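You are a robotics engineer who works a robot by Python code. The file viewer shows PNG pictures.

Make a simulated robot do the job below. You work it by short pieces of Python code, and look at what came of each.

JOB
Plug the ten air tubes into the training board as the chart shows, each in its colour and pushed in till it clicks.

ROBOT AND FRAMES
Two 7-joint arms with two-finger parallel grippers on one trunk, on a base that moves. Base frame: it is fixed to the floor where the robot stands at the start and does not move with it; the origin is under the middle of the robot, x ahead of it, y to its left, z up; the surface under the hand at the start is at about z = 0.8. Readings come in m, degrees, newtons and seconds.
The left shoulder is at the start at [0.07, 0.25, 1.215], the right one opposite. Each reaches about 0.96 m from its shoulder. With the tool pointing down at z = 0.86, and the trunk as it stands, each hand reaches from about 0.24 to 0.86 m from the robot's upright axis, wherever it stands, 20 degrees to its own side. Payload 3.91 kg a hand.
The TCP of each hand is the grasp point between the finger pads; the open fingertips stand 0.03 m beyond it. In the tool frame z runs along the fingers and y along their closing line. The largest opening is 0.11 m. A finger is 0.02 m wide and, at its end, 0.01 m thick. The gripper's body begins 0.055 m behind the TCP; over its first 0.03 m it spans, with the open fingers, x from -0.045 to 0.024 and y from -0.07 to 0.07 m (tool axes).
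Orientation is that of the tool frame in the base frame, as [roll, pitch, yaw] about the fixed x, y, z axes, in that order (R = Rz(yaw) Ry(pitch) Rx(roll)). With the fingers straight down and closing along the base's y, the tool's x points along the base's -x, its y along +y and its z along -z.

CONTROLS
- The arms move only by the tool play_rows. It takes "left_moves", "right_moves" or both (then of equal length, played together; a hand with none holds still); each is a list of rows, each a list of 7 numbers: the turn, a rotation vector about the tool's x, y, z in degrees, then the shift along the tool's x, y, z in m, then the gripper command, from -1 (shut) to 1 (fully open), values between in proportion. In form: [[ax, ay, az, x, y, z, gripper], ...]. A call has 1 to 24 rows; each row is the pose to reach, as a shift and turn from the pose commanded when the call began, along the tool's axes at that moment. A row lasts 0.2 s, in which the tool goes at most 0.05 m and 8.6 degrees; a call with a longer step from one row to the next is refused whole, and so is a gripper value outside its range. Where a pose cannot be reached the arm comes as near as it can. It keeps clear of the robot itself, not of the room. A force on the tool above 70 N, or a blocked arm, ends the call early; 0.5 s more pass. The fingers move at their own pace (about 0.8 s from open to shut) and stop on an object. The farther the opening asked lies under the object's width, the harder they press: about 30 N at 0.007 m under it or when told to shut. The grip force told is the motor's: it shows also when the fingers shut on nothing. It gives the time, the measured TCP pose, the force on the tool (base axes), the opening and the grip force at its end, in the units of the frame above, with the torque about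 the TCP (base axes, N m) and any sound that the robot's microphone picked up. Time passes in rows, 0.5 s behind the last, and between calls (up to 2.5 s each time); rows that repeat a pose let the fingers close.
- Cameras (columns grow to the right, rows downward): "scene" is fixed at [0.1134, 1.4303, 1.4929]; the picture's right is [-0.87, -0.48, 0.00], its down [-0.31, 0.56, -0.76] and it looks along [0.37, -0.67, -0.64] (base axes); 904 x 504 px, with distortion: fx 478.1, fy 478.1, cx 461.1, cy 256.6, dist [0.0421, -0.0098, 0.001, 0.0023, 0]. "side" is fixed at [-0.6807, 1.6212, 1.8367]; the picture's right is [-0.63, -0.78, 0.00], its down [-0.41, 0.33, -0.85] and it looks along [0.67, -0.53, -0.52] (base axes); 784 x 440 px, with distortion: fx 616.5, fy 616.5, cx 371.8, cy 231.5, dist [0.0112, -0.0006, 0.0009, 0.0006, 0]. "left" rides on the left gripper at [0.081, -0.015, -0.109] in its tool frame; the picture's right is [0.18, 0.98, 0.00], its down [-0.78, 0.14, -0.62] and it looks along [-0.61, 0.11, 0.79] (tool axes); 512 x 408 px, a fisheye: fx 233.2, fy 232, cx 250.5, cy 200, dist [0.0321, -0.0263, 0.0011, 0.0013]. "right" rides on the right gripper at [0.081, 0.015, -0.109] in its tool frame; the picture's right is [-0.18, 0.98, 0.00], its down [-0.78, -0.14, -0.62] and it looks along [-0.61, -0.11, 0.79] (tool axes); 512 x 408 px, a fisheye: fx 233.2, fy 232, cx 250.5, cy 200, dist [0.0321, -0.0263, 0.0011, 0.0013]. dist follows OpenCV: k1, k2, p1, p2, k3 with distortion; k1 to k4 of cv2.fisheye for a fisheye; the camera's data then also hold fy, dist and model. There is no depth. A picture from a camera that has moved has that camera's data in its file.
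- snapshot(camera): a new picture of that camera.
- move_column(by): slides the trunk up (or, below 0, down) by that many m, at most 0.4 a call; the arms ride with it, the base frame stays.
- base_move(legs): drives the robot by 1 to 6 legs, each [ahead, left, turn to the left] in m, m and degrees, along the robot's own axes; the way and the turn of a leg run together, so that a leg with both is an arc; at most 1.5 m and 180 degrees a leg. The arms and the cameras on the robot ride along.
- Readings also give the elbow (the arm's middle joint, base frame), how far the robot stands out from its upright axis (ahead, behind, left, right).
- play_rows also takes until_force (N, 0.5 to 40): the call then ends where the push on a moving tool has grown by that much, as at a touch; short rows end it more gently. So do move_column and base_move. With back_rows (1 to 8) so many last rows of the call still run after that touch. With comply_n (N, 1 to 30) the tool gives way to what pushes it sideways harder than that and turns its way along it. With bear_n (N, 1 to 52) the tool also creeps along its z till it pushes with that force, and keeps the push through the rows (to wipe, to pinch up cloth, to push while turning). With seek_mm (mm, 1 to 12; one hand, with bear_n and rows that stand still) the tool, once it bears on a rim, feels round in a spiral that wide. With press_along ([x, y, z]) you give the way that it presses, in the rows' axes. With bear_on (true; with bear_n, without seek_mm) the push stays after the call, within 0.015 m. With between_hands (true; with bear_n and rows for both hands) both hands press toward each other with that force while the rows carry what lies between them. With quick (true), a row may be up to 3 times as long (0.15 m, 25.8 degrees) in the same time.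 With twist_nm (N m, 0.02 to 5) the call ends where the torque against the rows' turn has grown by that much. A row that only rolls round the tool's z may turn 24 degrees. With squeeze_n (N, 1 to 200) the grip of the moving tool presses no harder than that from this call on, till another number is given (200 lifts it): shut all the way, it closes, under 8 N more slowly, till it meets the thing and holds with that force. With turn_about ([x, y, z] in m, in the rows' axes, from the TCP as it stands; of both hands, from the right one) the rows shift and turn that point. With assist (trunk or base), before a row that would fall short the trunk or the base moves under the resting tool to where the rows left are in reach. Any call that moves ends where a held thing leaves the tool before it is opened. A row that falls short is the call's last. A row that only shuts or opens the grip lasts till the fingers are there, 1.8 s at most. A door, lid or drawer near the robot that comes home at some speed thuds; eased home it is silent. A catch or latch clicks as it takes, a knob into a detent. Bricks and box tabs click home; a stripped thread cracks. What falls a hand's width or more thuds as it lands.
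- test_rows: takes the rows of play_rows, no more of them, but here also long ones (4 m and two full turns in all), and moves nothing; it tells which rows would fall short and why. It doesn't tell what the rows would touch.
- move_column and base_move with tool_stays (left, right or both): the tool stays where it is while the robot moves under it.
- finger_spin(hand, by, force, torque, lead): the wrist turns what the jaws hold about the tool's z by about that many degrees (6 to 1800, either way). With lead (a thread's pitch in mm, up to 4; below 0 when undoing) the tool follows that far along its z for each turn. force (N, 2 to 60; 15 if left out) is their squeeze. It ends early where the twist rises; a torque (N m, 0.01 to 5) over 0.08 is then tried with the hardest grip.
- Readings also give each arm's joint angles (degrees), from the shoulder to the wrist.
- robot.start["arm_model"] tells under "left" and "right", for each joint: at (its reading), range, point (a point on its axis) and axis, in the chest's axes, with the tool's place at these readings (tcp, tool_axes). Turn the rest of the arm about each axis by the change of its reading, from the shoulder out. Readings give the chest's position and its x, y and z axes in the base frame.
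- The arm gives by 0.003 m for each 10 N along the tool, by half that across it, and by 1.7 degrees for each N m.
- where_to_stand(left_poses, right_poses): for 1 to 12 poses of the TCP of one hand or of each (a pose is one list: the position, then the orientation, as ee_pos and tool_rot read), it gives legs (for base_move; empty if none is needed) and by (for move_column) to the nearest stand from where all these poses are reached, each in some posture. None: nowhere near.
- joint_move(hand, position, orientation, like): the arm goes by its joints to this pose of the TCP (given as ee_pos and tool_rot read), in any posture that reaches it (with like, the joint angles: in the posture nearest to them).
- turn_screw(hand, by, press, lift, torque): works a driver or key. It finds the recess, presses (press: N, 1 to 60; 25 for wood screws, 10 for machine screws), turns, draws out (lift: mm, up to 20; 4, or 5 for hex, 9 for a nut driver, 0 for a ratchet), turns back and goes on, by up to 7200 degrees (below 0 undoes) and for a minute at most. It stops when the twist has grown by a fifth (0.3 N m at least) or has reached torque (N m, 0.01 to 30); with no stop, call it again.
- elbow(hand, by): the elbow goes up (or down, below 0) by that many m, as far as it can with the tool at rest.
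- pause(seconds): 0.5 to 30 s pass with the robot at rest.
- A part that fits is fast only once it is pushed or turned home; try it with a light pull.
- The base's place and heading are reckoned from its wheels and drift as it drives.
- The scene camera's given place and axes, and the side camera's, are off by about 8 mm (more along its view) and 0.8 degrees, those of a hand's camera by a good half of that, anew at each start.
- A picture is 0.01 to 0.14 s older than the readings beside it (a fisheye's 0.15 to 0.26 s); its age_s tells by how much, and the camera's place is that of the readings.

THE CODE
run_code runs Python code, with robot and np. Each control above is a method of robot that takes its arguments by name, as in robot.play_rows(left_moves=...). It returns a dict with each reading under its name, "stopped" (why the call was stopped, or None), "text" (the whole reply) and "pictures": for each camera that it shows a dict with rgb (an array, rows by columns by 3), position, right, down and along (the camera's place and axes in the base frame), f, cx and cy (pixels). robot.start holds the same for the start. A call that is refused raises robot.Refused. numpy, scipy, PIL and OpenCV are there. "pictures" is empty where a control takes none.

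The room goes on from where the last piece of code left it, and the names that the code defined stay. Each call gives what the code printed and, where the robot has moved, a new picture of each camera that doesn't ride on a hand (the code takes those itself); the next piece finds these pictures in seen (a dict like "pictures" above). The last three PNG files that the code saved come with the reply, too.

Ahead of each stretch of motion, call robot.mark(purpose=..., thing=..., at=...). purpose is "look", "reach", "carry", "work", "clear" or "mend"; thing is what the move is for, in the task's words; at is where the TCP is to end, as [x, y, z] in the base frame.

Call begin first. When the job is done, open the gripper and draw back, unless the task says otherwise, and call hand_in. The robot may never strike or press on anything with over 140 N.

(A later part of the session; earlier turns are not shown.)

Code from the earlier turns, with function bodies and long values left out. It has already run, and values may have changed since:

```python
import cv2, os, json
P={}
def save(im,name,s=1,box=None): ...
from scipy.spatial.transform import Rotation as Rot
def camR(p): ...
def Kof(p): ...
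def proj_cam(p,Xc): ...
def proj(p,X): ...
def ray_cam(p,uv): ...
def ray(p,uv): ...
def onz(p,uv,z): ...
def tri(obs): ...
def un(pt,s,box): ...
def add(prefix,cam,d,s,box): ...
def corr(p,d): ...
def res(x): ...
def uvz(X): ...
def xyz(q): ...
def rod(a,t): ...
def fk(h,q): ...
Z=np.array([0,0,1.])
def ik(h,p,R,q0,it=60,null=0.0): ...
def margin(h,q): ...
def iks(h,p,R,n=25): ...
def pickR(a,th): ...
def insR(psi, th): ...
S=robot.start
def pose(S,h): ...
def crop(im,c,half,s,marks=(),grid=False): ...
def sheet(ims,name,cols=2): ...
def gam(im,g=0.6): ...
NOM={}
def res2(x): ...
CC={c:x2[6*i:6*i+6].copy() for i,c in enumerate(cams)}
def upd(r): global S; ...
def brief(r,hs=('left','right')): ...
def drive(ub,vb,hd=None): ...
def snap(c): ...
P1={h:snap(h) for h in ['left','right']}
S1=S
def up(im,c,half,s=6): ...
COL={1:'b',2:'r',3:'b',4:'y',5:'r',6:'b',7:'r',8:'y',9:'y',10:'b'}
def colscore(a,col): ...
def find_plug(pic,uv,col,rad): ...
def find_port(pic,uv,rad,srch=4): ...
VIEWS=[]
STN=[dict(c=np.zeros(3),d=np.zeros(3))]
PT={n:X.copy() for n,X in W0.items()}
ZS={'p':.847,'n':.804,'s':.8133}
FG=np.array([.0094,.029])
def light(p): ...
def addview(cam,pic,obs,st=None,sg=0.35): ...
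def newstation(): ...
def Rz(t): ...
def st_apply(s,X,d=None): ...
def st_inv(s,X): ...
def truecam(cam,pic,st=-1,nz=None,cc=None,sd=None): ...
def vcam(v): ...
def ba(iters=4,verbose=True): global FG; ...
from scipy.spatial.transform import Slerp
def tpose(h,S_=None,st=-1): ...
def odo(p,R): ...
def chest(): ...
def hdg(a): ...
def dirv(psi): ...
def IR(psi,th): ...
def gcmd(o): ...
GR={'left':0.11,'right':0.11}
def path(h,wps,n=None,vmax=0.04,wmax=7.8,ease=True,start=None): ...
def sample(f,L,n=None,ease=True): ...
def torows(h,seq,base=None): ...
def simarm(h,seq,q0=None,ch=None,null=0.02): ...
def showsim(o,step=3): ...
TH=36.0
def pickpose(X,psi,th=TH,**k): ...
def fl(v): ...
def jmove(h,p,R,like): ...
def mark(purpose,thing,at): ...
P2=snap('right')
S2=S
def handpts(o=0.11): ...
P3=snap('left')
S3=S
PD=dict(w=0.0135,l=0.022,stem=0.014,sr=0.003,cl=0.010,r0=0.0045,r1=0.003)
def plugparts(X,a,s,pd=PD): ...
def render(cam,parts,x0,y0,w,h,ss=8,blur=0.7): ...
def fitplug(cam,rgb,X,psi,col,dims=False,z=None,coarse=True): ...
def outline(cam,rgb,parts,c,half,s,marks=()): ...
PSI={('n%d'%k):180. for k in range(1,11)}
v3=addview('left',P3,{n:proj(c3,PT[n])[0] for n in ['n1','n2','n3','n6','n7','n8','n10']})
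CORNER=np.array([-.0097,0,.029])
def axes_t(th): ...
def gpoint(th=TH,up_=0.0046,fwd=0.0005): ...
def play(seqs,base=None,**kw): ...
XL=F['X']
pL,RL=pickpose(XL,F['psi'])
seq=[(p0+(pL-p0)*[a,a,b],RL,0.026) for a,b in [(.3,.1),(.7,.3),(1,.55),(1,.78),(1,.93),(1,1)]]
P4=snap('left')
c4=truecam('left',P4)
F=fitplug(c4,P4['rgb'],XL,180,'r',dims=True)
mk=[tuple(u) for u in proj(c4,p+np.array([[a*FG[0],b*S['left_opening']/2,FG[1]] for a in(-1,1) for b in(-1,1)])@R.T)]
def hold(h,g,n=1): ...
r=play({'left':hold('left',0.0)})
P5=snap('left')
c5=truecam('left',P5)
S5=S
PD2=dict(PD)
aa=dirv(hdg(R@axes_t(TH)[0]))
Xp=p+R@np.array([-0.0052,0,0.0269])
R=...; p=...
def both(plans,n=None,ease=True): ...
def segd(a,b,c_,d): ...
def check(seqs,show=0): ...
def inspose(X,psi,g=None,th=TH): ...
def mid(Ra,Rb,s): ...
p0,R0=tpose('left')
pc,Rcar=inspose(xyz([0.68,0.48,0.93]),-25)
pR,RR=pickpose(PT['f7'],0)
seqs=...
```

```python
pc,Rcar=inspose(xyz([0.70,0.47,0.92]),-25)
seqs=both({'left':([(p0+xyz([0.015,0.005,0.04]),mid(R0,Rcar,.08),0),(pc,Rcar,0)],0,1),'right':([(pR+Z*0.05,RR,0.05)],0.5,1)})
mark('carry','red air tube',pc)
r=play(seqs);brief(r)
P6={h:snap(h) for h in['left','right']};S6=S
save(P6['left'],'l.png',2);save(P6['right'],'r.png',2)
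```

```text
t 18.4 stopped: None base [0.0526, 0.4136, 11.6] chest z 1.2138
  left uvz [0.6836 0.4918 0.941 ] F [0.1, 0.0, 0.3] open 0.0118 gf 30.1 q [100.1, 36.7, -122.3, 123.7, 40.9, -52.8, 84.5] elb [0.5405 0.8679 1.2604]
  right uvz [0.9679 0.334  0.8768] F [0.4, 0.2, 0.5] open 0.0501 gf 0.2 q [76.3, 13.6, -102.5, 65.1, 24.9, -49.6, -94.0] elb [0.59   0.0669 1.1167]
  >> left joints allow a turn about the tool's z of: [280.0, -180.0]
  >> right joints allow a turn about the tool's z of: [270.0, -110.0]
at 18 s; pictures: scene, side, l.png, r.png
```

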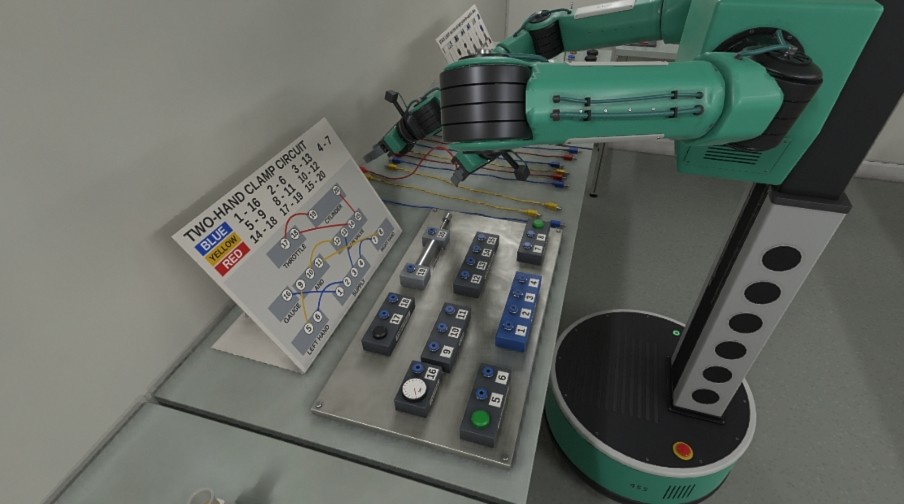

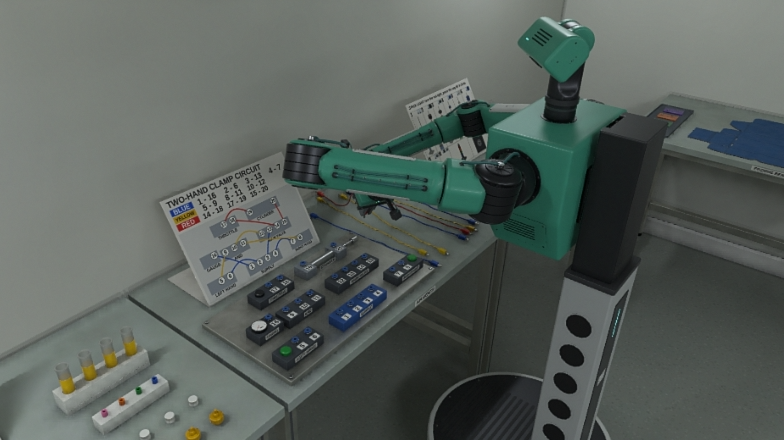

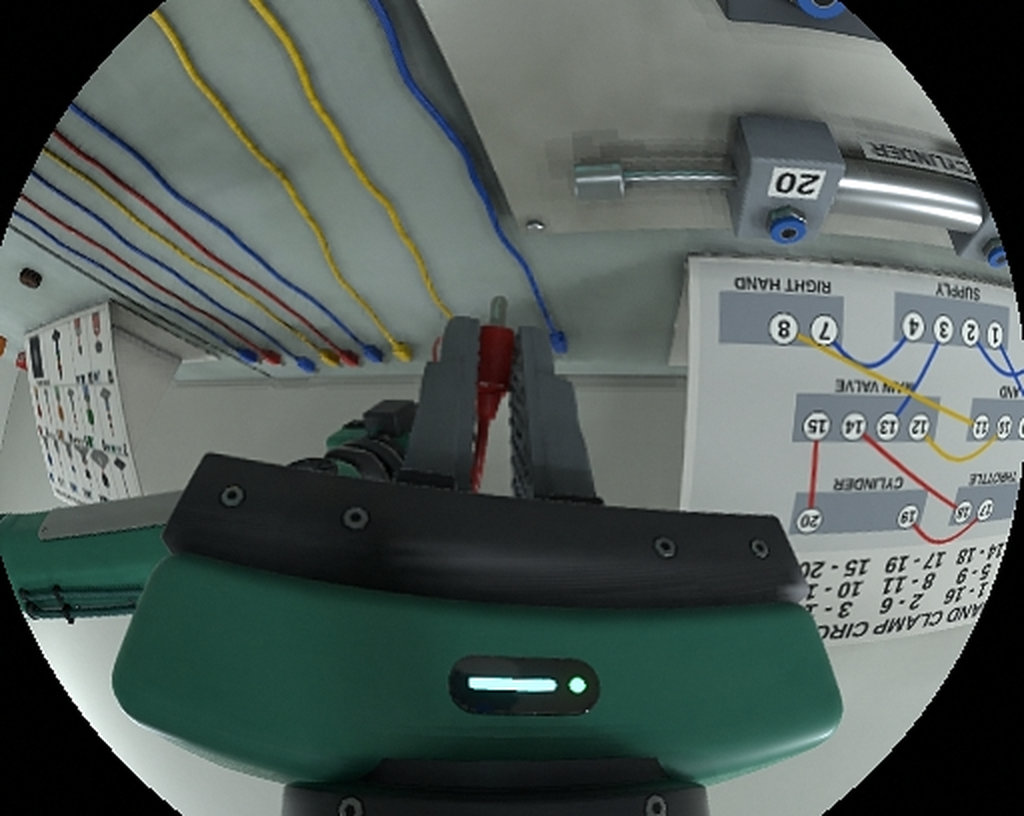

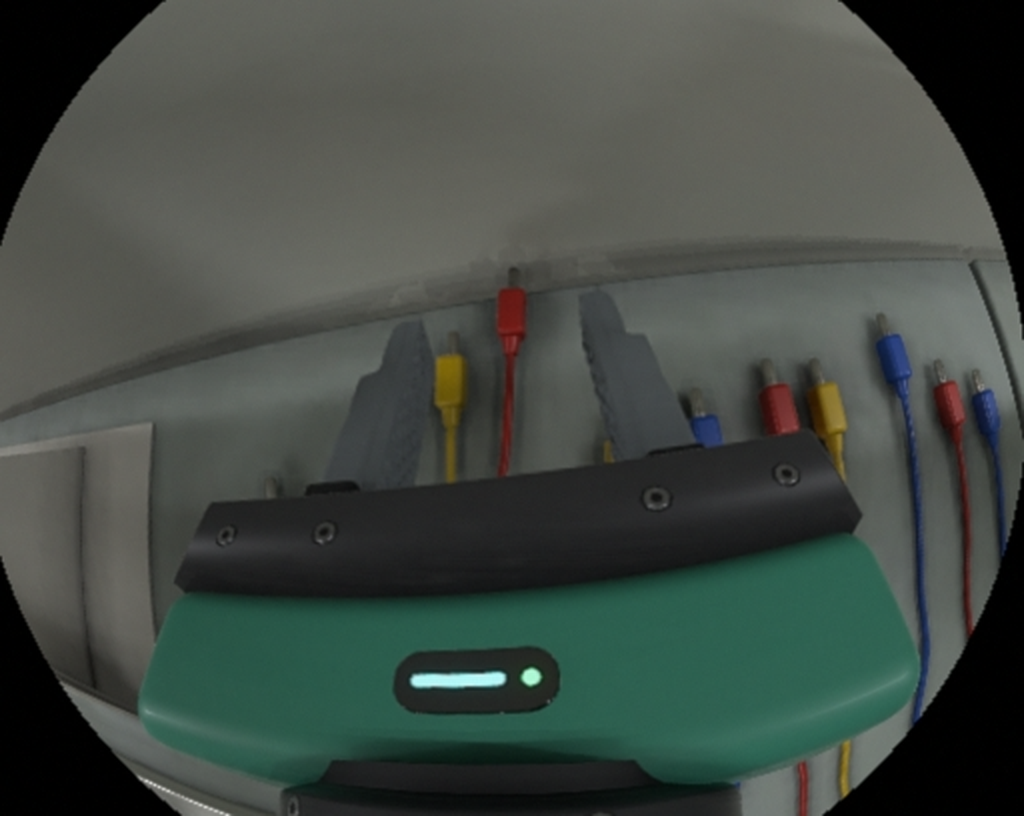

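```python
ZS['n']=0.806
c6=truecam('right',P6['right'])
X=onz(c6,(256,156),0.806)[0];F=fitplug(c6,P6['right']['rgb'],X,-10,'r',dims=True);print(uvz(F['X']),F['psi'],F['rms'],F['dims'])
F9=fitplug(c6,P6['right']['rgb'],PT['f9'],0,'y',dims=True);print(uvz(F9['X']),uvz(PT['f9']),F9['psi'],F9['dims'])
print(uvz(onz(c6,[(256,147),(256,133),(300,140),(300,133)],0.8)))
outline(c6,gam(P6['right'],.7),F['parts']+F9['parts'],(250,180),(60,60),7).save('a.png')
sc_=snap('scene');crop(sc_,(440,150),(100,70),6).save('b.png')
crop(P6['left'],(300,150),(130,70),5).save('c.png')
```

```text
[1.0223 0.3245 0.806 ] -8.427476246333141 0.08125734387582788 [11.3176 19.9559]
[0.9939 0.355  0.806 ] [0.9935 0.3539 0.8054] -5.105852682548593 [11.3953 20.5211]
[[1.0353 0.3232 0.8   ]
 [1.0511 0.3213 0.8   ]
 [1.0359 0.2805 0.8   ]
 [1.0437 0.2789 0.8   ]]
at 18 s; pictures: a.png, b.png, c.png
```

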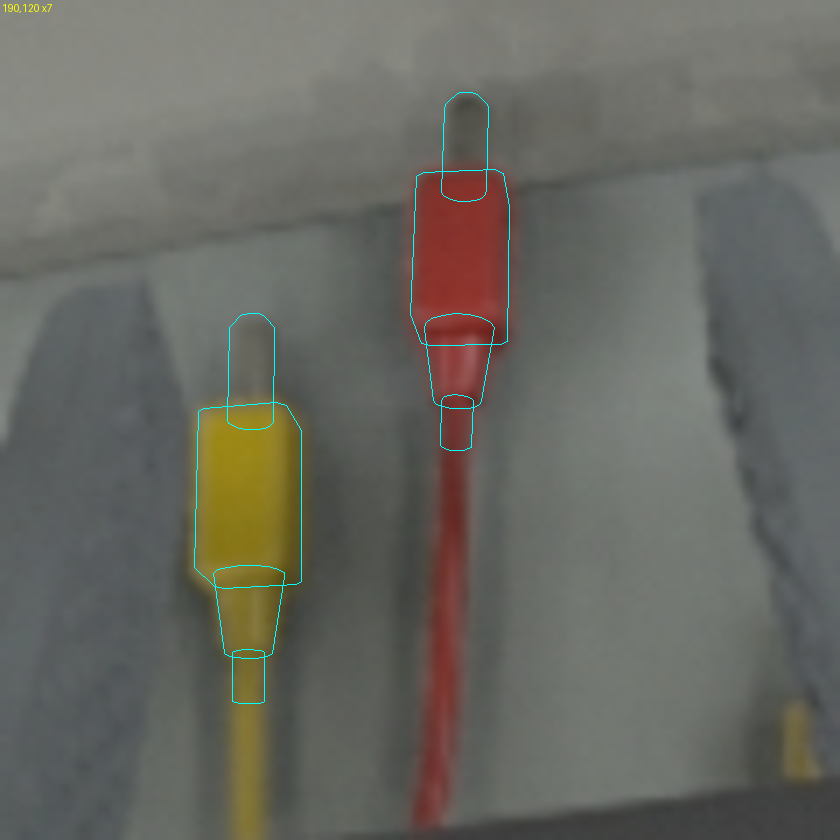

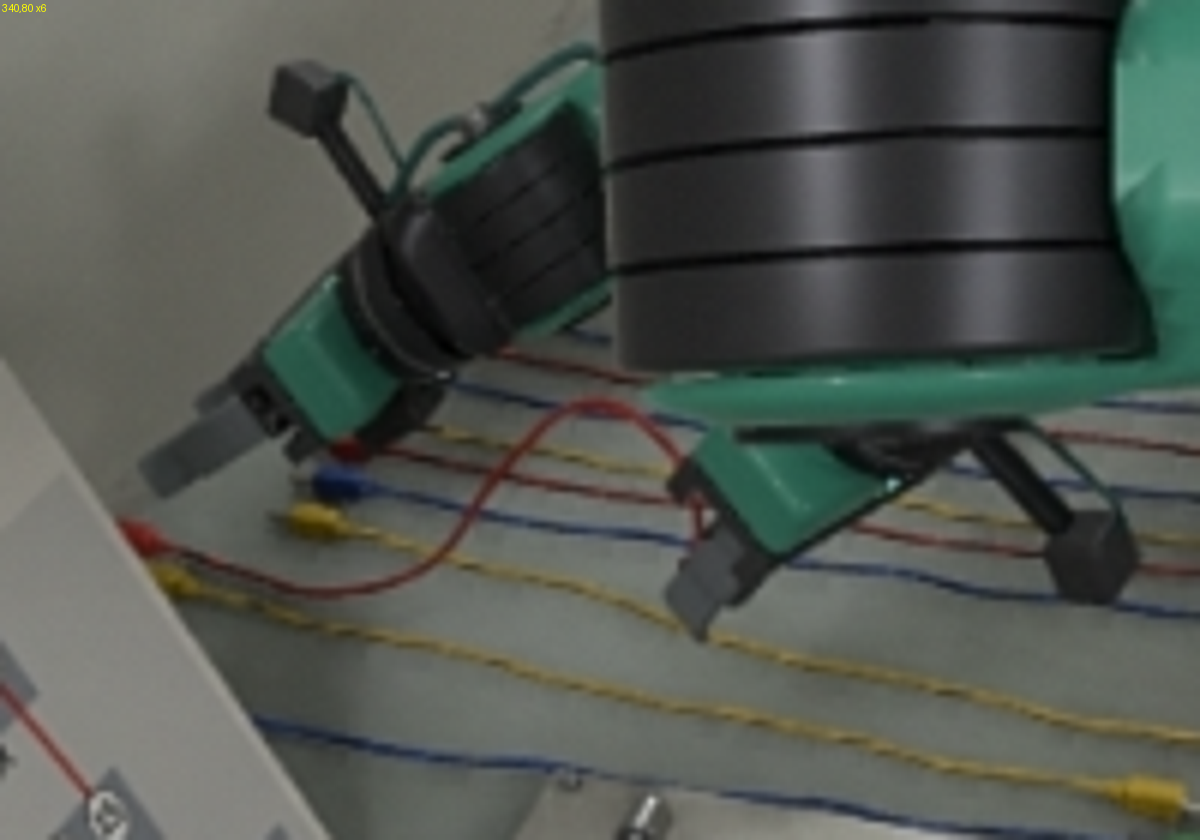

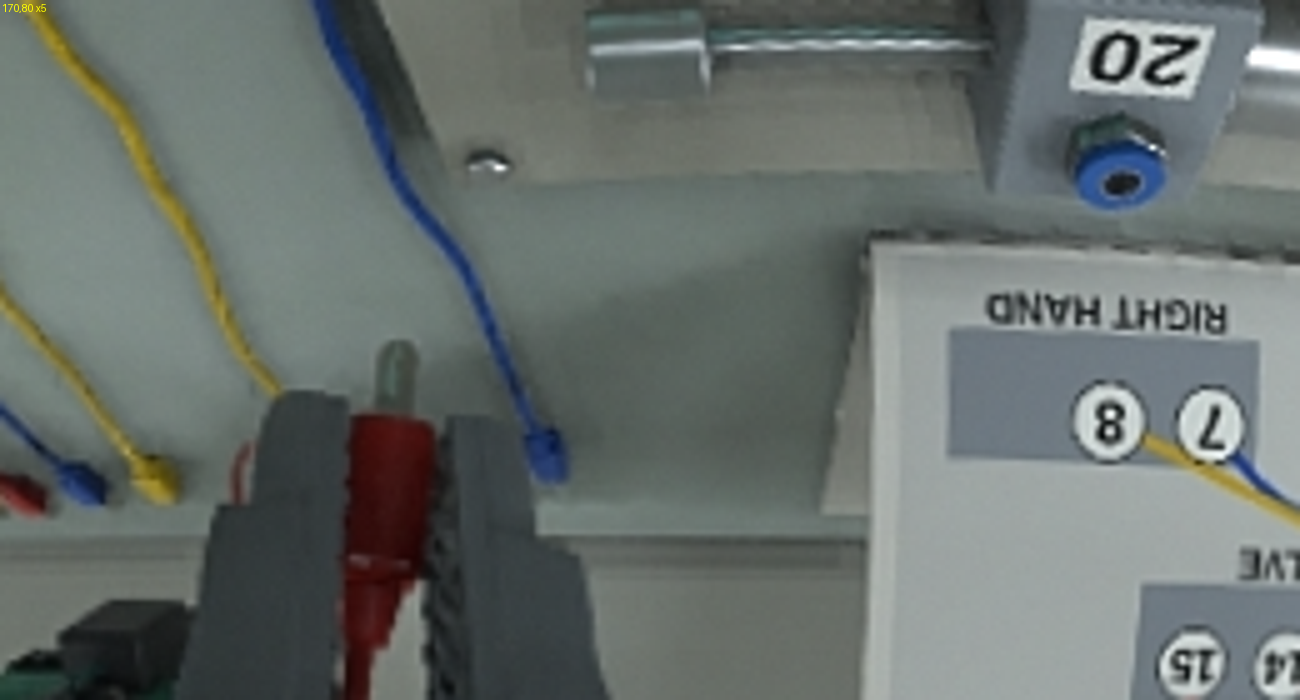

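```python
_pc={}
def pic(h):
    k=(h,S['time'])
    if k not in _pc:
        for kk in [kk for kk in _pc if kk[0]==h]:del _pc[kk]
        _pc[k]=snap(h)
    return _pc[k]
def cam2tool(h,p_):
    R=camR(p_)@camR(NOM[h]).T;return p_['position']-R@NOM[h]['position'],R
def tpose(h):
    p,R=cam2tool(h,pic(h));s=STN[-1];return st_apply(s,p),Rz(s['d'][2])@R
def tcam(h): return truecam(h,pic(h))
def toolcam(h): return corr(NOM[h],CC[h])
def gpoint(th=TH,up_=0.0046,fwd=0.0005):
    a,n=axes_t(th);return CORNER+n*up_+a*fwd
def descend(h,pT,RT,op,n=6):
    p0,R0=tpose(h);A=[.35,.75,1,1,1,1];B=[.1,.3,.55,.78,.93,1]
    d=pT-p0
    return [(p0+d*[a,a,b],mid(R0,RT,a),op) for a,b in zip(A,B)]
F=fitplug(tcam('right'),pic('right')['rgb'],F['X'],-8,'r',z=0.806);XR=F['X'];print(uvz(XR),F['psi'])
pR,RR=pickpose(XR,F['psi'])
seq=descend('right',pR,RR,0.022)
check({'right':seq})
mark('reach','far plug of the red air tube',pR)
r=play({'right':seq});brief(r,['right'])
def graspcheck(h,X,psi,col,name='a.png'):
    p,R=tpose(h);cam=tcam(h)
    F=fitplug(cam,pic(h)['rgb'],X,psi,col,z=0.806)
    a,n=axes_t(TH);g=R.T@(F['X']-p)-CORNER
    print('plug rel. finger corner mm: along %.1f side %.1f up %.1f; dpsi %.1f rms %.2f'%(g@a*1e3,g[1]*1e3,g@n*1e3,(F['psi']-hdg(R@a)+180)%360-180,F['rms']),'axis pitch %.2f'%np.degrees(np.arcsin((R@a)[2])))
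    outline(cam,gam(pic(h),.7),F['parts'],F['uv'],(60,50),6).save(name)
    return F
F=graspcheck('right',XR,F['psi'],'r')
```

```text
[1.022  0.3245 0.806 ] -8.489443902356363
right rows 6 ik ok True min margin 25 end q [  70    2 -100   41   24  -46  -94] min elbow z 1.08 hand min z 0.801 max u 1.037 v 0.257..0.414
arm gap min 0.210; plug distance max 0.372 end 0.372
every row is in reach
t 20.1 stopped: None base [0.0526, 0.4135, 11.6] chest z 1.2138
  right uvz [1.0063 0.3381 0.8265] F [-0.2, 0.9, -0.2] open 0.0219 gf 0.0 q [71.2, 2.9, -101.6, 43.5, 24.5, -46.2, -92.6] elb [0.5857 0.14   1.0802]
  >> right joints allow a turn about the tool's z of: [310.0, -100.0]
plug rel. finger corner mm: along 0.9 side 0.5 up 4.6; dpsi 0.1 rms 0.12 axis pitch 0.20
at 20 s; pictures: scene, side, a.png
```

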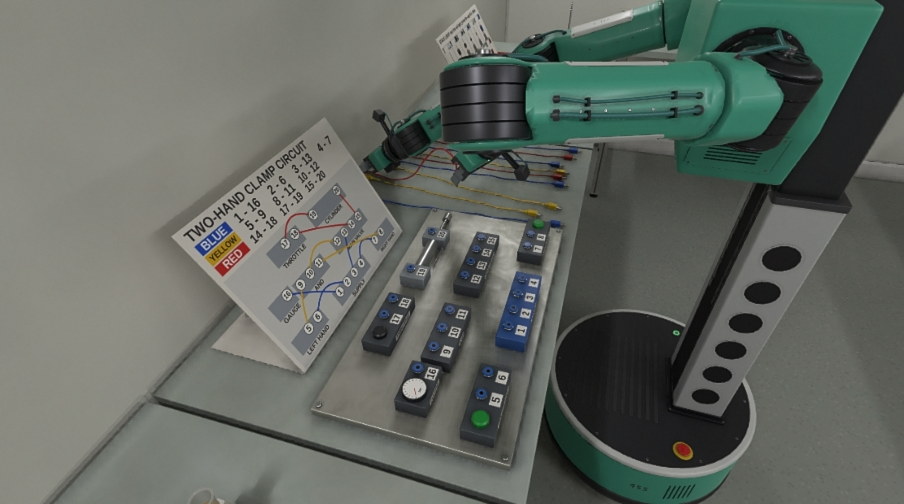

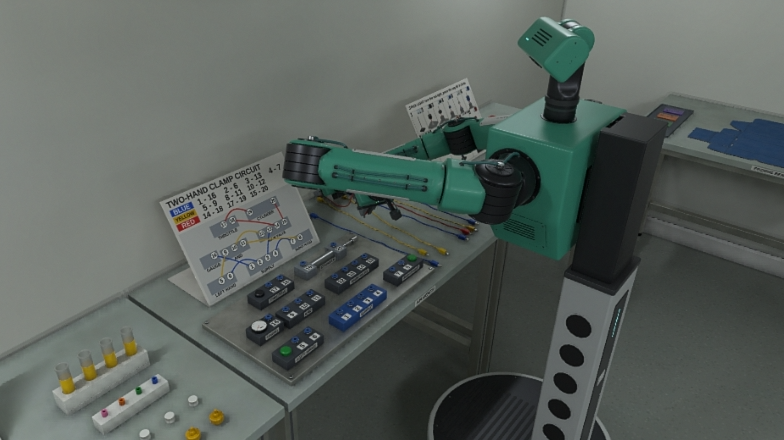

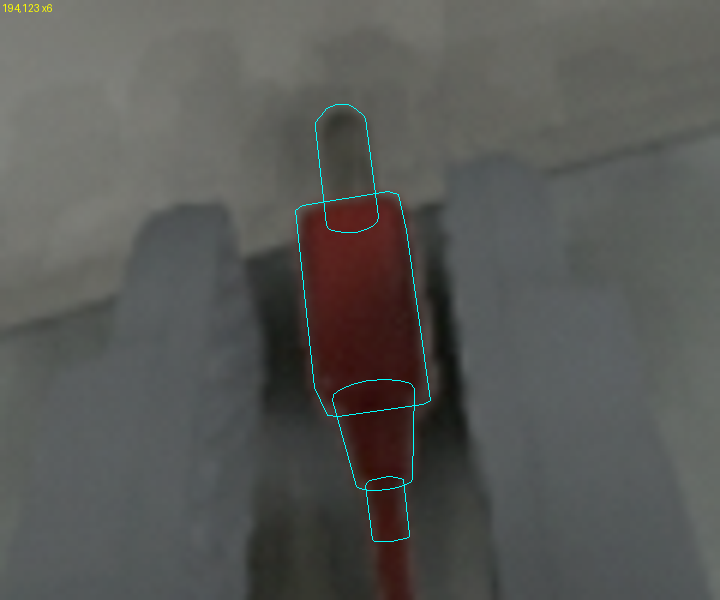

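```python
r=play({'right':hold('right',0.0)});brief(r,['right'])
PgR=pic('right');gR=tpose('right')
def basuv(): return uvz(st_apply(STN[-1],np.r_[S['robot x, y, heading'][:2],0]))[:2]
ub,vb=basuv();print(ub,vb)
p0,R0=tpose('right');pc,Rcar=inspose(xyz([0.71,vb-0.14,0.95]),25)
print(np.degrees(Rot.from_matrix(R0.T@Rcar).as_rotvec()))
pl,Rl=inspose(xyz([0.70,vb+0.11,0.95]),-25)
seqs=both({'right':([(p0+xyz([-0.015,-0.003,0.04]),mid(R0,Rcar,.02),0),(xyz([0.88,0.27,0.94]),mid(R0,Rcar,.4),0),(pc,Rcar,0)],0,1),'left':([(pl,Rl,0)],0,.5)})
check(seqs,3)
```

```text
t 20.6 stopped: None base [0.0526, 0.4136, 11.6] chest z 1.2139
  right uvz [1.0063 0.3361 0.8267] F [0.5, 0.2, 1.3] open 0.0121 gf 30.1 q [71.2, 3.0, -101.6, 43.6, 24.5, -46.2, -92.6] elb [0.5866 0.1368 1.0836]
  >> right joints allow a turn about the tool's z of: [310.0, -100.0]
0.136347843122964 0.38453398265201955
[-24.2014 -32.4394 151.1856]
left rows 22 ik ok True min margin 19 end q [  92   45 -108  125   46  -59   71] min elbow z 1.22 hand min z 0.911 max u 0.716 v 0.418..0.608
0 True [ 100   37 -122  123   42  -52   83] tcp [0.68 0.48 0.94] wr [0.58 0.53 1.1 ] elb [0.54 0.86 1.26]
3 True [  99   39 -119  124   43  -54   80] tcp [0.68 0.49 0.95] wr [0.58 0.54 1.1 ] elb [0.53 0.87 1.25]
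6 True [  98   41 -117  125   44  -55   78] tcp [0.68 0.5  0.96] wr [0.58 0.54 1.11] elb [0.52 0.88 1.25]
9 True [  98   43 -115  125   46  -56   75] tcp [0.68 0.5  0.97] wr [0.58 0.55 1.12] elb [0.52 0.89 1.25]
12 True [  96   44 -113  125   46  -57   74] tcp [0.68 0.5  0.97] wr [0.58 0.55 1.12] elb [0.51 0.9  1.24]
15 True [  94   44 -111  125   46  -57   73] tcp [0.68 0.5  0.97] wr [0.58 0.55 1.12] elb [0.51 0.9  1.23]
18 True [  93   45 -110  125   46  -58   72] tcp [0.68 0.5  0.97] wr [0.58 0.55 1.12] elb [0.51 0.9  1.22]
21 True [  92   45 -108  125   46  -59   71] tcp [0.68 0.5  0.97] wr [0.58 0.55 1.12] elb [0.51 0.9  1.22]
right rows 22 ik ok True min margin 20 end q [ 42  40 -49 124  41 -84  36] min elbow z 0.99 hand min z 0.819 max u 1.029 v 0.117..0.412
0 True [  72    5 -101   47   25  -49  -92] tcp [1.   0.32 0.84] wr [0.85 0.35 0.96] elb [0.59 0.12 1.09]
3 True [ 74  13 -92  66  28 -64 -78] tcp [0.95 0.31 0.9 ] wr [0.81 0.34 1.03] elb [0.58 0.06 1.1 ]
6 True [ 72  20 -84  78  31 -73 -62] tcp [0.91 0.28 0.93] wr [0.79 0.31 1.07] elb [0.57 0.01 1.1 ]
9 True [ 68  25 -76  88  35 -80 -44] tcp [0.87 0.27 0.94] wr [0.76 0.29 1.09] elb [ 0.55 -0.02  1.08]
12 True [ 63  29 -69  97  38 -84 -24] tcp [0.83 0.26 0.95] wr [0.72 0.26 1.11] elb [ 0.53 -0.05  1.06]
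15 True [ 57  34 -61 106  41 -86  -4] tcp [0.78 0.25 0.96] wr [0.68 0.23 1.12] elb [ 0.5  -0.08  1.04]
18 True [ 50  38 -54 116  42 -86  18] tcp [0.73 0.24 0.97] wr [0.63 0.21 1.13] elb [ 0.46 -0.1   1.01]
21 True [ 42  40 -49 124  41 -84  36] tcp [0.69 0.24 0.97] wr [0.59 0.19 1.12] elb [ 0.42 -0.11  0.99]
arm gap min 0.210; plug distance max 0.363 end 0.250
every row is in reach
at 21 s; pictures: scene, side
```

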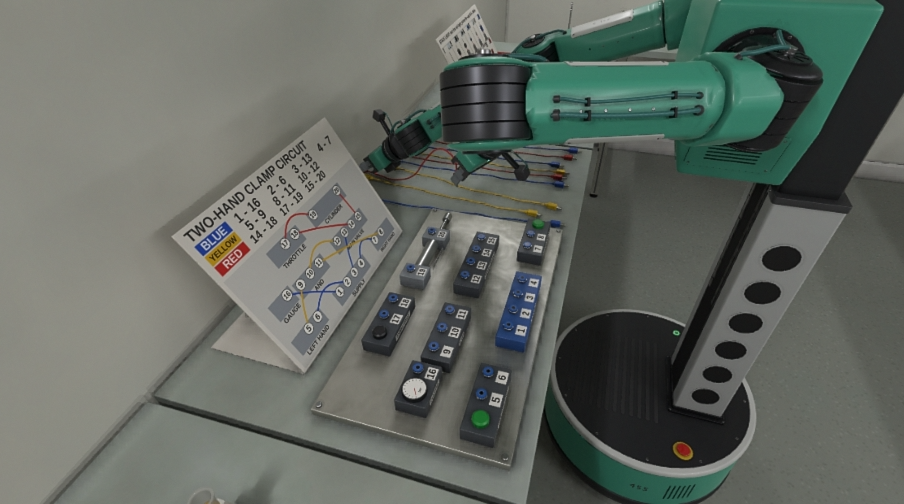

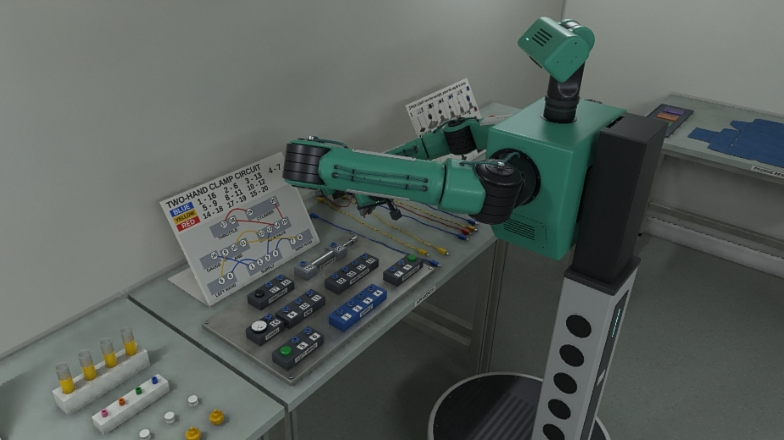

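```python
mark('carry','red air tube',pc)
r=play(seqs);brief(r)
save(pic('left'),'l.png',2);save(pic('right'),'r.png',2)
sheet([crop(snap('scene'),(480,130),(130,100),3),crop(snap('side'),(400,170),(130,100),3)],'a.png')
```

```text
t 26.0 stopped: None base [0.0526, 0.4135, 11.6] chest z 1.2146
  left uvz [0.6838 0.5127 0.9668] F [0.5, 0.3, -0.4] open 0.0118 gf 30.2 q [103.7, 40.7, -122.4, 125.9, 44.2, -52.1, 80.7] elb [0.5206 0.888  1.2812]
  right uvz [0.6946 0.2441 0.9709] F [-0.4, -0.4, -0.2] open 0.0121 gf 30.2 q [43.0, 41.0, -49.7, 124.3, 40.8, -83.4, 36.8] elb [ 0.428  -0.1091  0.9953]
  >> left joints allow a turn about the tool's z of: [280.0, -180.0]
  >> right joints allow a turn about the tool's z of: [190.0, -270.0]
at 26 s; pictures: scene, side, l.png, r.png, a.png
```

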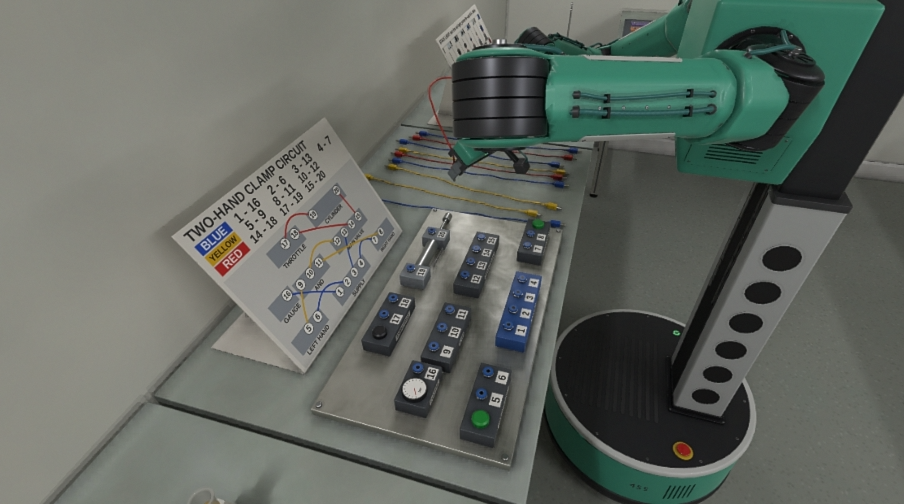

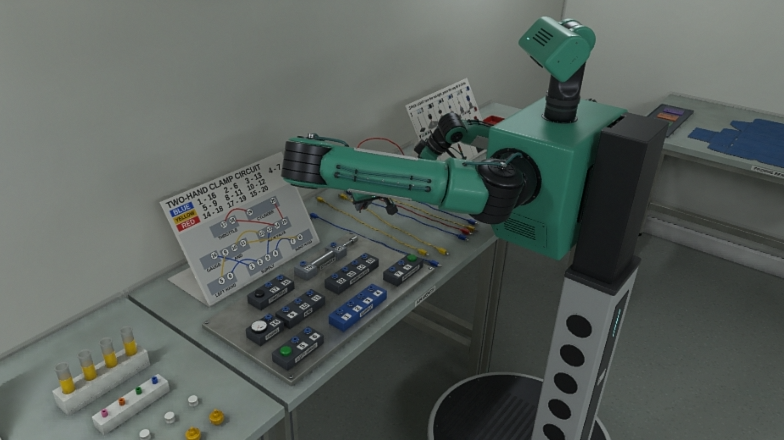

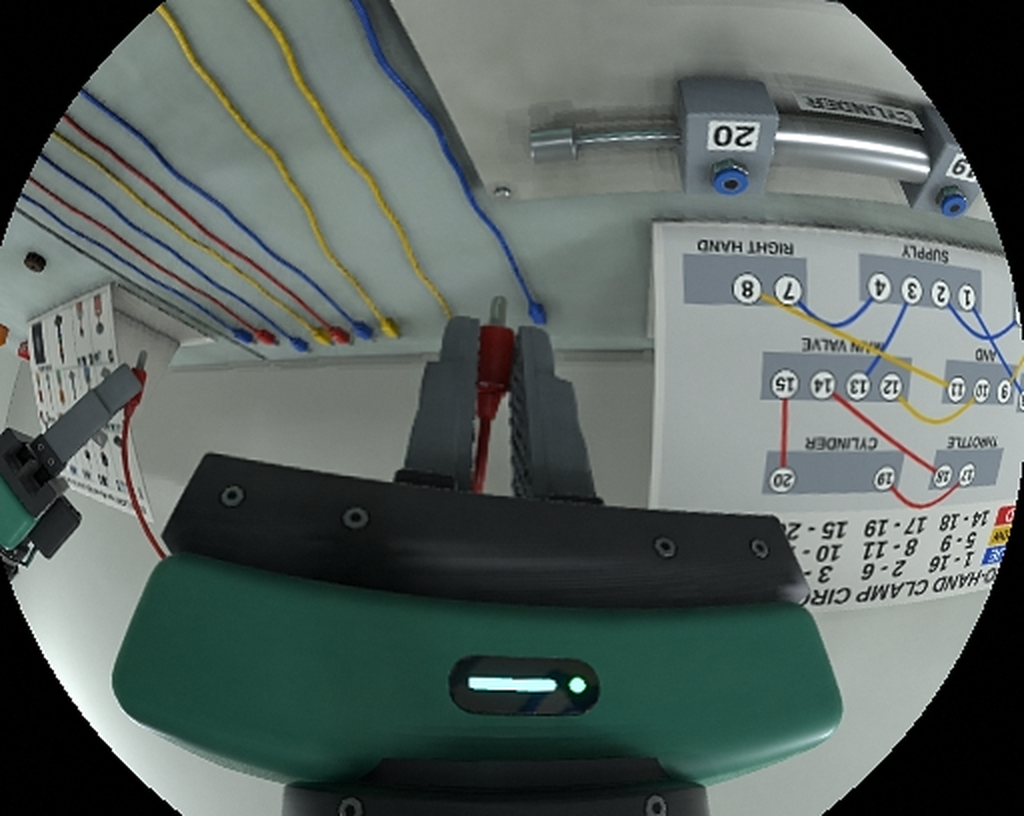

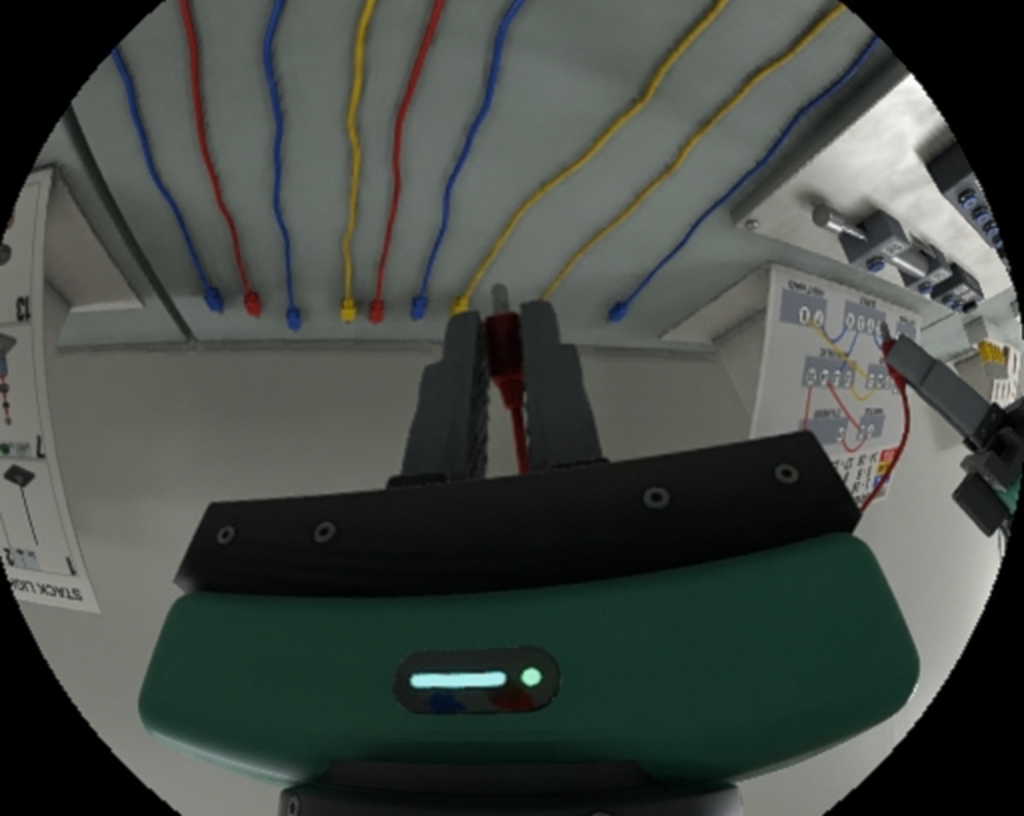

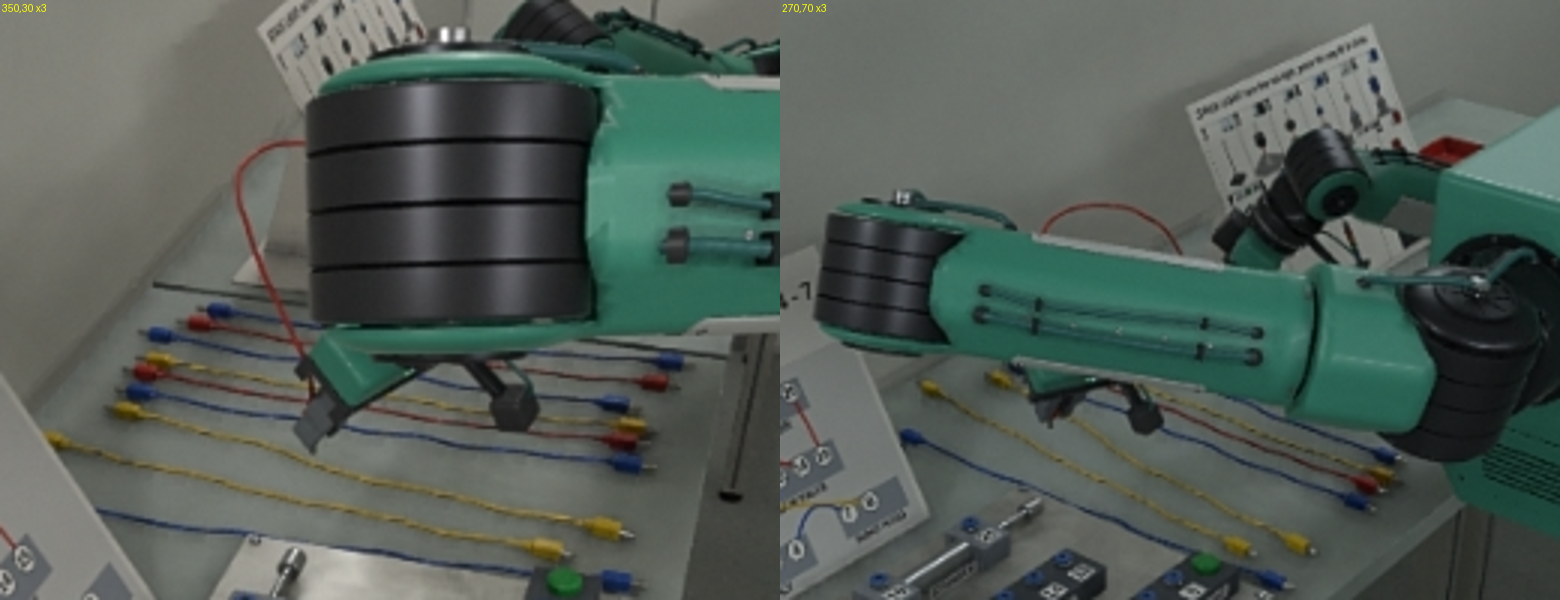

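```python
PD.update(w=0.012,l=0.021,stem=0.0140)
INH={'left':dict(al=-0.0003,up=0.0056,side=0.0,pitch=0.0),'right':dict(al=0.0009,up=0.0046,side=0.0,pitch=0.0)}
def inhand(h,d=None):
    d=d or INH[h];a,n=axes_t(TH);X=CORNER+a*d['al']+n*d['up']+np.array([0,d['side'],0])
    return X,axes_t(TH+d['pitch'])[0]
def tipt(h):
    X,a=inhand(h);return X+a*(PD['l']/2+PD['stem']),a
OTH={'left':'right','right':'left'}
def inhandview(name='a.png'):
    ims=[]
    for h in['left','right']:
        X,a=inhand(h);parts=plugparts(X,a,np.array([0,1.,0]));tc=toolcam(h)
        ims.append(outline(tc,gam(pic(h),.7),parts,proj(tc,X+a*.005)[0],(30,35),10))
        p,R=tpose(h);oc=tcam(OTH[h]);pw=[p+q@R.T for q in parts]
        fg=[p+np.array([[x,y,z] for x in(-.0097,.0097) for y in(sy*.006,sy*.016) for z in(.029,.0)])@R.T for sy in([-1] if h=='left' else [1])]
        ims.append(outline(oc,gam(pic(OTH[h]),.7),pw+fg,proj(oc,p+R@X)[0],(21,25),14))
    sheet(ims,name,2)
inhandview()
P7={h:pic(h) for h in['left','right']}
```

```text
at 26 s; pictures: a.png
```

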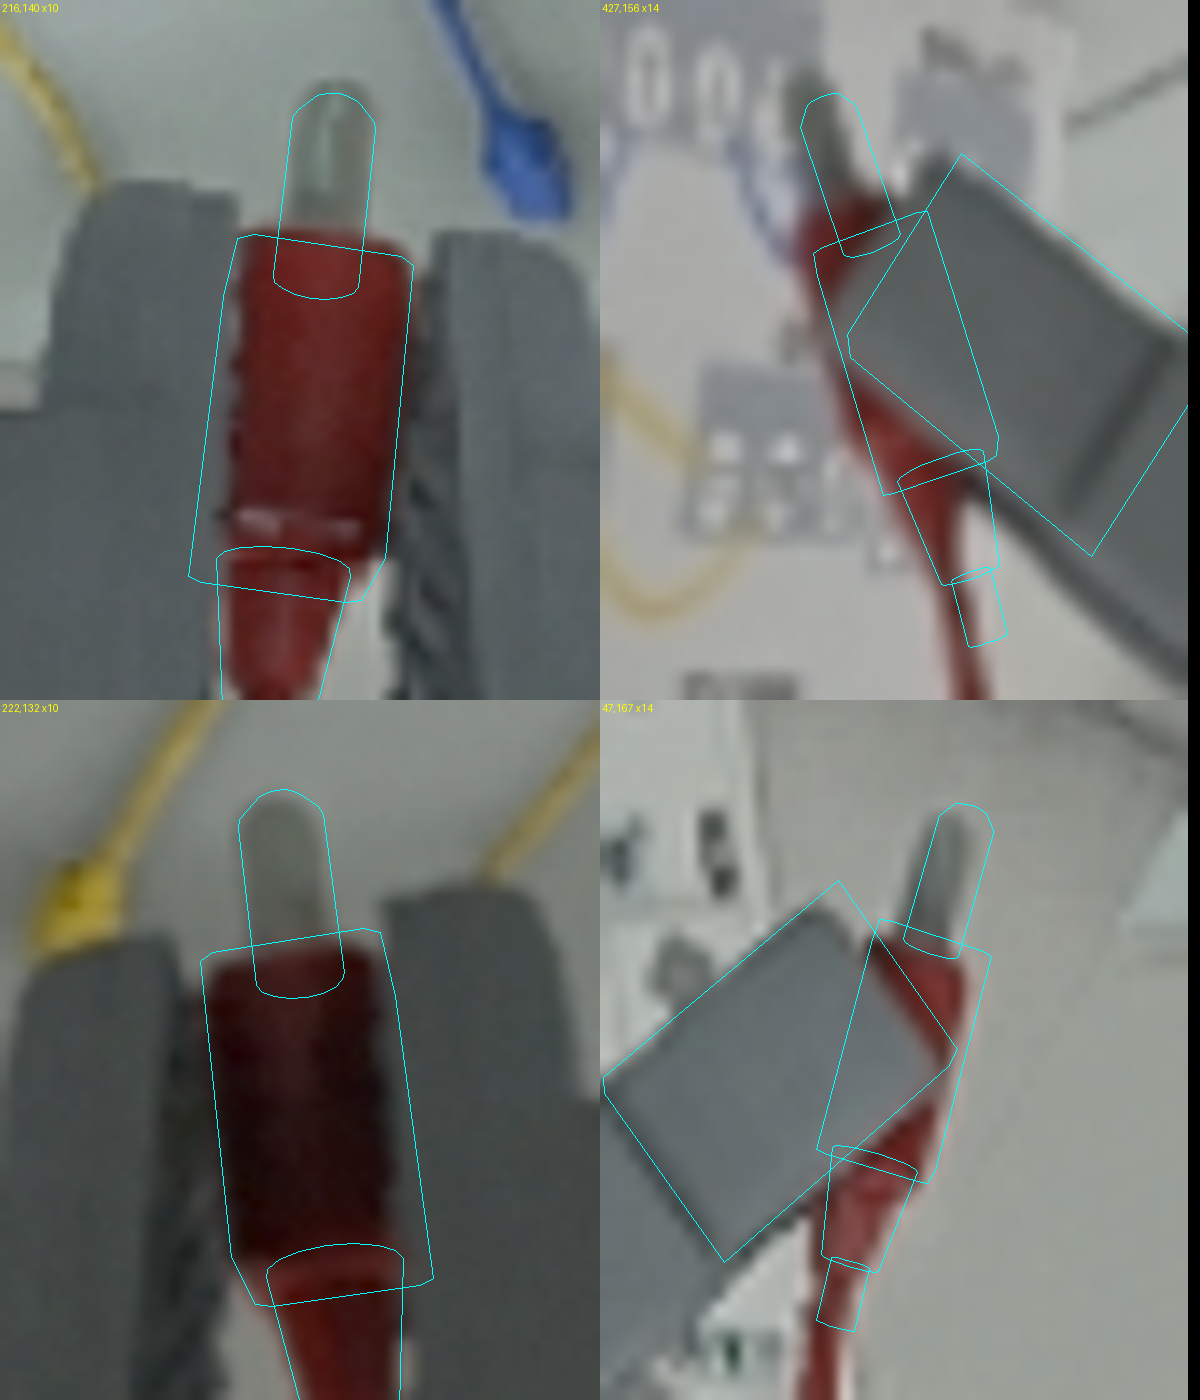

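```python
INH['left'].update(al=0.0005,up=0.0050);INH['right'].update(al=0.0006,up=0.0046)
PD.update(sr=0.00275)
_g=np.linspace(-.0066,.0066,23);_gx,_gy=np.meshgrid(_g,_g);_r=np.hypot(_gx,_gy);_m=_r<=.0066
_T=np.clip((_r[_m]-.0026)/.0014,0,1);_T-=_T.mean();_T/=np.linalg.norm(_T)
def fit_port(cam,rgb,X,srch=0.006):
    a=rgb.astype(np.float32);I=a[...,2]-0.5*a[...,0]
    off=np.c_[_gx[_m],_gy[_m],np.zeros(_m.sum())]
    uv0=proj(cam,X)[0];J=(proj(cam,X+1e-3*np.eye(3))-uv0)/1e-3
    pat=proj(cam,X+off)-uv0
    best=None;c=uv0.copy();R_=srch*np.linalg.norm(J[:2],axis=1).max()
    for rad,st in[(R_,max(.4,R_/12)),(max(.6,R_/10),.1)]:
        g=np.arange(-rad,rad+1e-9,st);cs=c+np.array(np.meshgrid(g,g)).reshape(2,-1).T
        Pp=(cs[:,None]+pat[None]).astype(np.float32)
        v=cv2.remap(I,Pp[...,0],Pp[...,1],cv2.INTER_CUBIC,borderMode=cv2.BORDER_CONSTANT)
        v=v-v.mean(1,keepdims=True);nrm=np.linalg.norm(v,axis=1);sc_=(v@_T)/(nrm+3*np.sqrt(v.shape[1]))
        k=np.argmax(sc_);c=cs[k];best=sc_[k]
    return c,float(best)
def portobs(h,pc=None,cam=None,srch=0.006,thr=0.55,skip=(),maxd=0.45):
    pc=pc or pic(h);cam=cam or truecam(h,pc);o={}
    for k in range(1,21):
        n='p%d'%k
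        if k in skip or k in USED:continue
        uv=proj(cam,PT[n])[0]
        if not(8<uv[0]<503 and 8<uv[1]<235) or np.hypot(uv[0]-250,uv[1]-200)>245 or np.linalg.norm(PT[n]-cam['position'])>maxd:continue
        c_,s_=fit_port(cam,pc['rgb'],PT[n],srch)
        if s_>thr:o[n]=(c_,s_,c_-uv)
    return o
USED=set()
for h in['left','right']:
    o=portobs(h,P6[h] if h=='left' else None);
    if h=='left':print({n:(round(s_,2),d) for n,(c_,s_,d) in o.items()});addview('left',P6['left'],{n:c_ for n,(c_,s_,d) in o.items()})
o=portobs('left');print({n:(round(s_,2),d) for n,(c_,s_,d) in o.items()});addview('left',pic('left'),{n:c_ for n,(c_,s_,d) in o.items()})
def plugobs(h,ns,pc=None,thr=0.13,cam=None):
    pc=pc or pic(h);cam=cam or truecam(h,pc);o={}
    for n in ns:
        F=fitplug(cam,pc['rgb'],PT[n],PSI[n],COL[int(n[1:].rstrip('abcd'))])
        if F and F['rms']<thr:o[n]=F['uv'];print(n,np.round((uvz(F['X'])-uvz(PT[n]))*1e3,1)[:2],round(F['psi'],1),round(F['rms'],2),end=' | ')
    print();return o
PD.update(w=.0115)
VIEWS[-1]['obs'].update(plugobs('left',['f10','f8','f6']))
addview('right',pic('right'),plugobs('right',['f1','f2','f3','f4','f5','f6','f10']))
addview('right',P6['right'],plugobs('right',['f1','f2','f3','f9'],P6['right']))
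ba(3)
mark('carry','red air tube',PT['p17']+Z*0.12)
r=drive(0.125,0.76);brief(r);newstation()
save(pic('left'),'l.png',2);save(pic('right'),'r.png',2)
for h in['left','right']:print({n:(round(s_,2),d) for n,(c_,s_,d) in portobs(h,srch=0.014).items()})
```

```text
{'p20': (0.89, array([-0.1022,  2.7069]))}
{'p20': (0.9, array([-0.4109,  2.5188]))}
f10 [ 0.2 -2.1] 0.7 0.09 | f8 [ 0.3 -2.8] -5.8 0.07 | f6 [ 0.6 -2.7] -3.2 0.09 | 
f1 [-2.8  1.7] 0.7 0.08 | f2 [-2.1  1.4] -1.6 0.1 | f3 [-2.4  1.1] -3.0 0.09 | f4 [-2.   0.8] 0.7 0.09 | f5 [-2.2  0.8] 0.1 0.1 | f6 [-2.   0.6] 0.7 0.09 | f10 [-1.4 -1.1] 4.8 0.09 | 
f1 [-0.3  3.8] 1.1 0.08 | f2 [0.2 3.3] -1.0 0.1 | f3 [-0.2  3.2] -2.1 0.08 | f9 [0.3 1.1] -5.1 0.09 | 
z {'p': np.float64(0.8511), 'n': np.float64(0.8059), 's': np.float64(0.8177)} +- 0.0004875304172639914 finger [0.0095 0.0278] station [-0.0018 -0.0093 -0.0023] +- [0.0007 0.0009 0.0012]
left [0.2201 0.4047 0.3638] [ 0.0016 -0.0008  0.0021]
right [-0.0467  0.2597 -0.0467] [-0.0019  0.0029  0.0072]
left rms 0.34 nz [ 0.4  1.5 -0.2  0.5 -0.8 -0.1] {}
right rms 0.11 nz [-0.6 -0.3 -0.4 -0.3  0.4 -0.1] {}
right rms 0.15 nz [ 0.2  1.2 -0.3  0.9 -0.3 -0.9] {}
t 28.4 stopped: None base [-0.039, 0.7662, 11.7] chest z 1.215
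  left uvz [0.6729 0.8787 0.9674] F [0.2, -0.3, -0.8] open 0.0118 gf 30.0 q [103.7, 40.7, -122.4, 125.9, 44.2, -52.1, 80.7] elb [0.5124 1.2567 1.2811]
  right uvz [0.6834 0.6116 0.9698] F [-0.3, -0.6, 0.2] open 0.0121 gf 30.2 q [42.9, 41.0, -49.6, 124.1, 41.1, -83.2, 36.8] elb [0.4136 0.2609 0.9975]
{'p11': (0.89, array([9.4788, 2.9005])), 'p12': (0.74, array([5.3514, 1.7586])), 'p13': (0.7, array([4.6553, 1.4759])), 'p14': (0.74, array([3.9789, 1.1485])), 'p15': (0.71, array([2.915 , 0.9632])), 'p17': (0.87, array([6.991 , 3.9966])), 'p18': (0.85, array([6.921 , 3.3204])), 'p19': (0.76, array([5.2797, 2.2523])), 'p20': (0.68, array([3.0336, 1.0492]))}
{'p9': (0.62, array([0.4572, 3.6132])), 'p10': (0.73, array([0.8397, 4.245 ])), 'p11': (0.73, array([1.6268, 4.6521])), 'p12': (0.79, array([3.4055, 5.856 ])), 'p13': (0.86, array([5.0933, 6.3838])), 'p18': (0.6, array([1.5327, 3.0144])), 'p19': (0.78, array([3.0293, 3.1344])), 'p20': (0.85, array([4.9603, 2.0601]))}
at 28 s; pictures: scene, side, l.png, r.png
```

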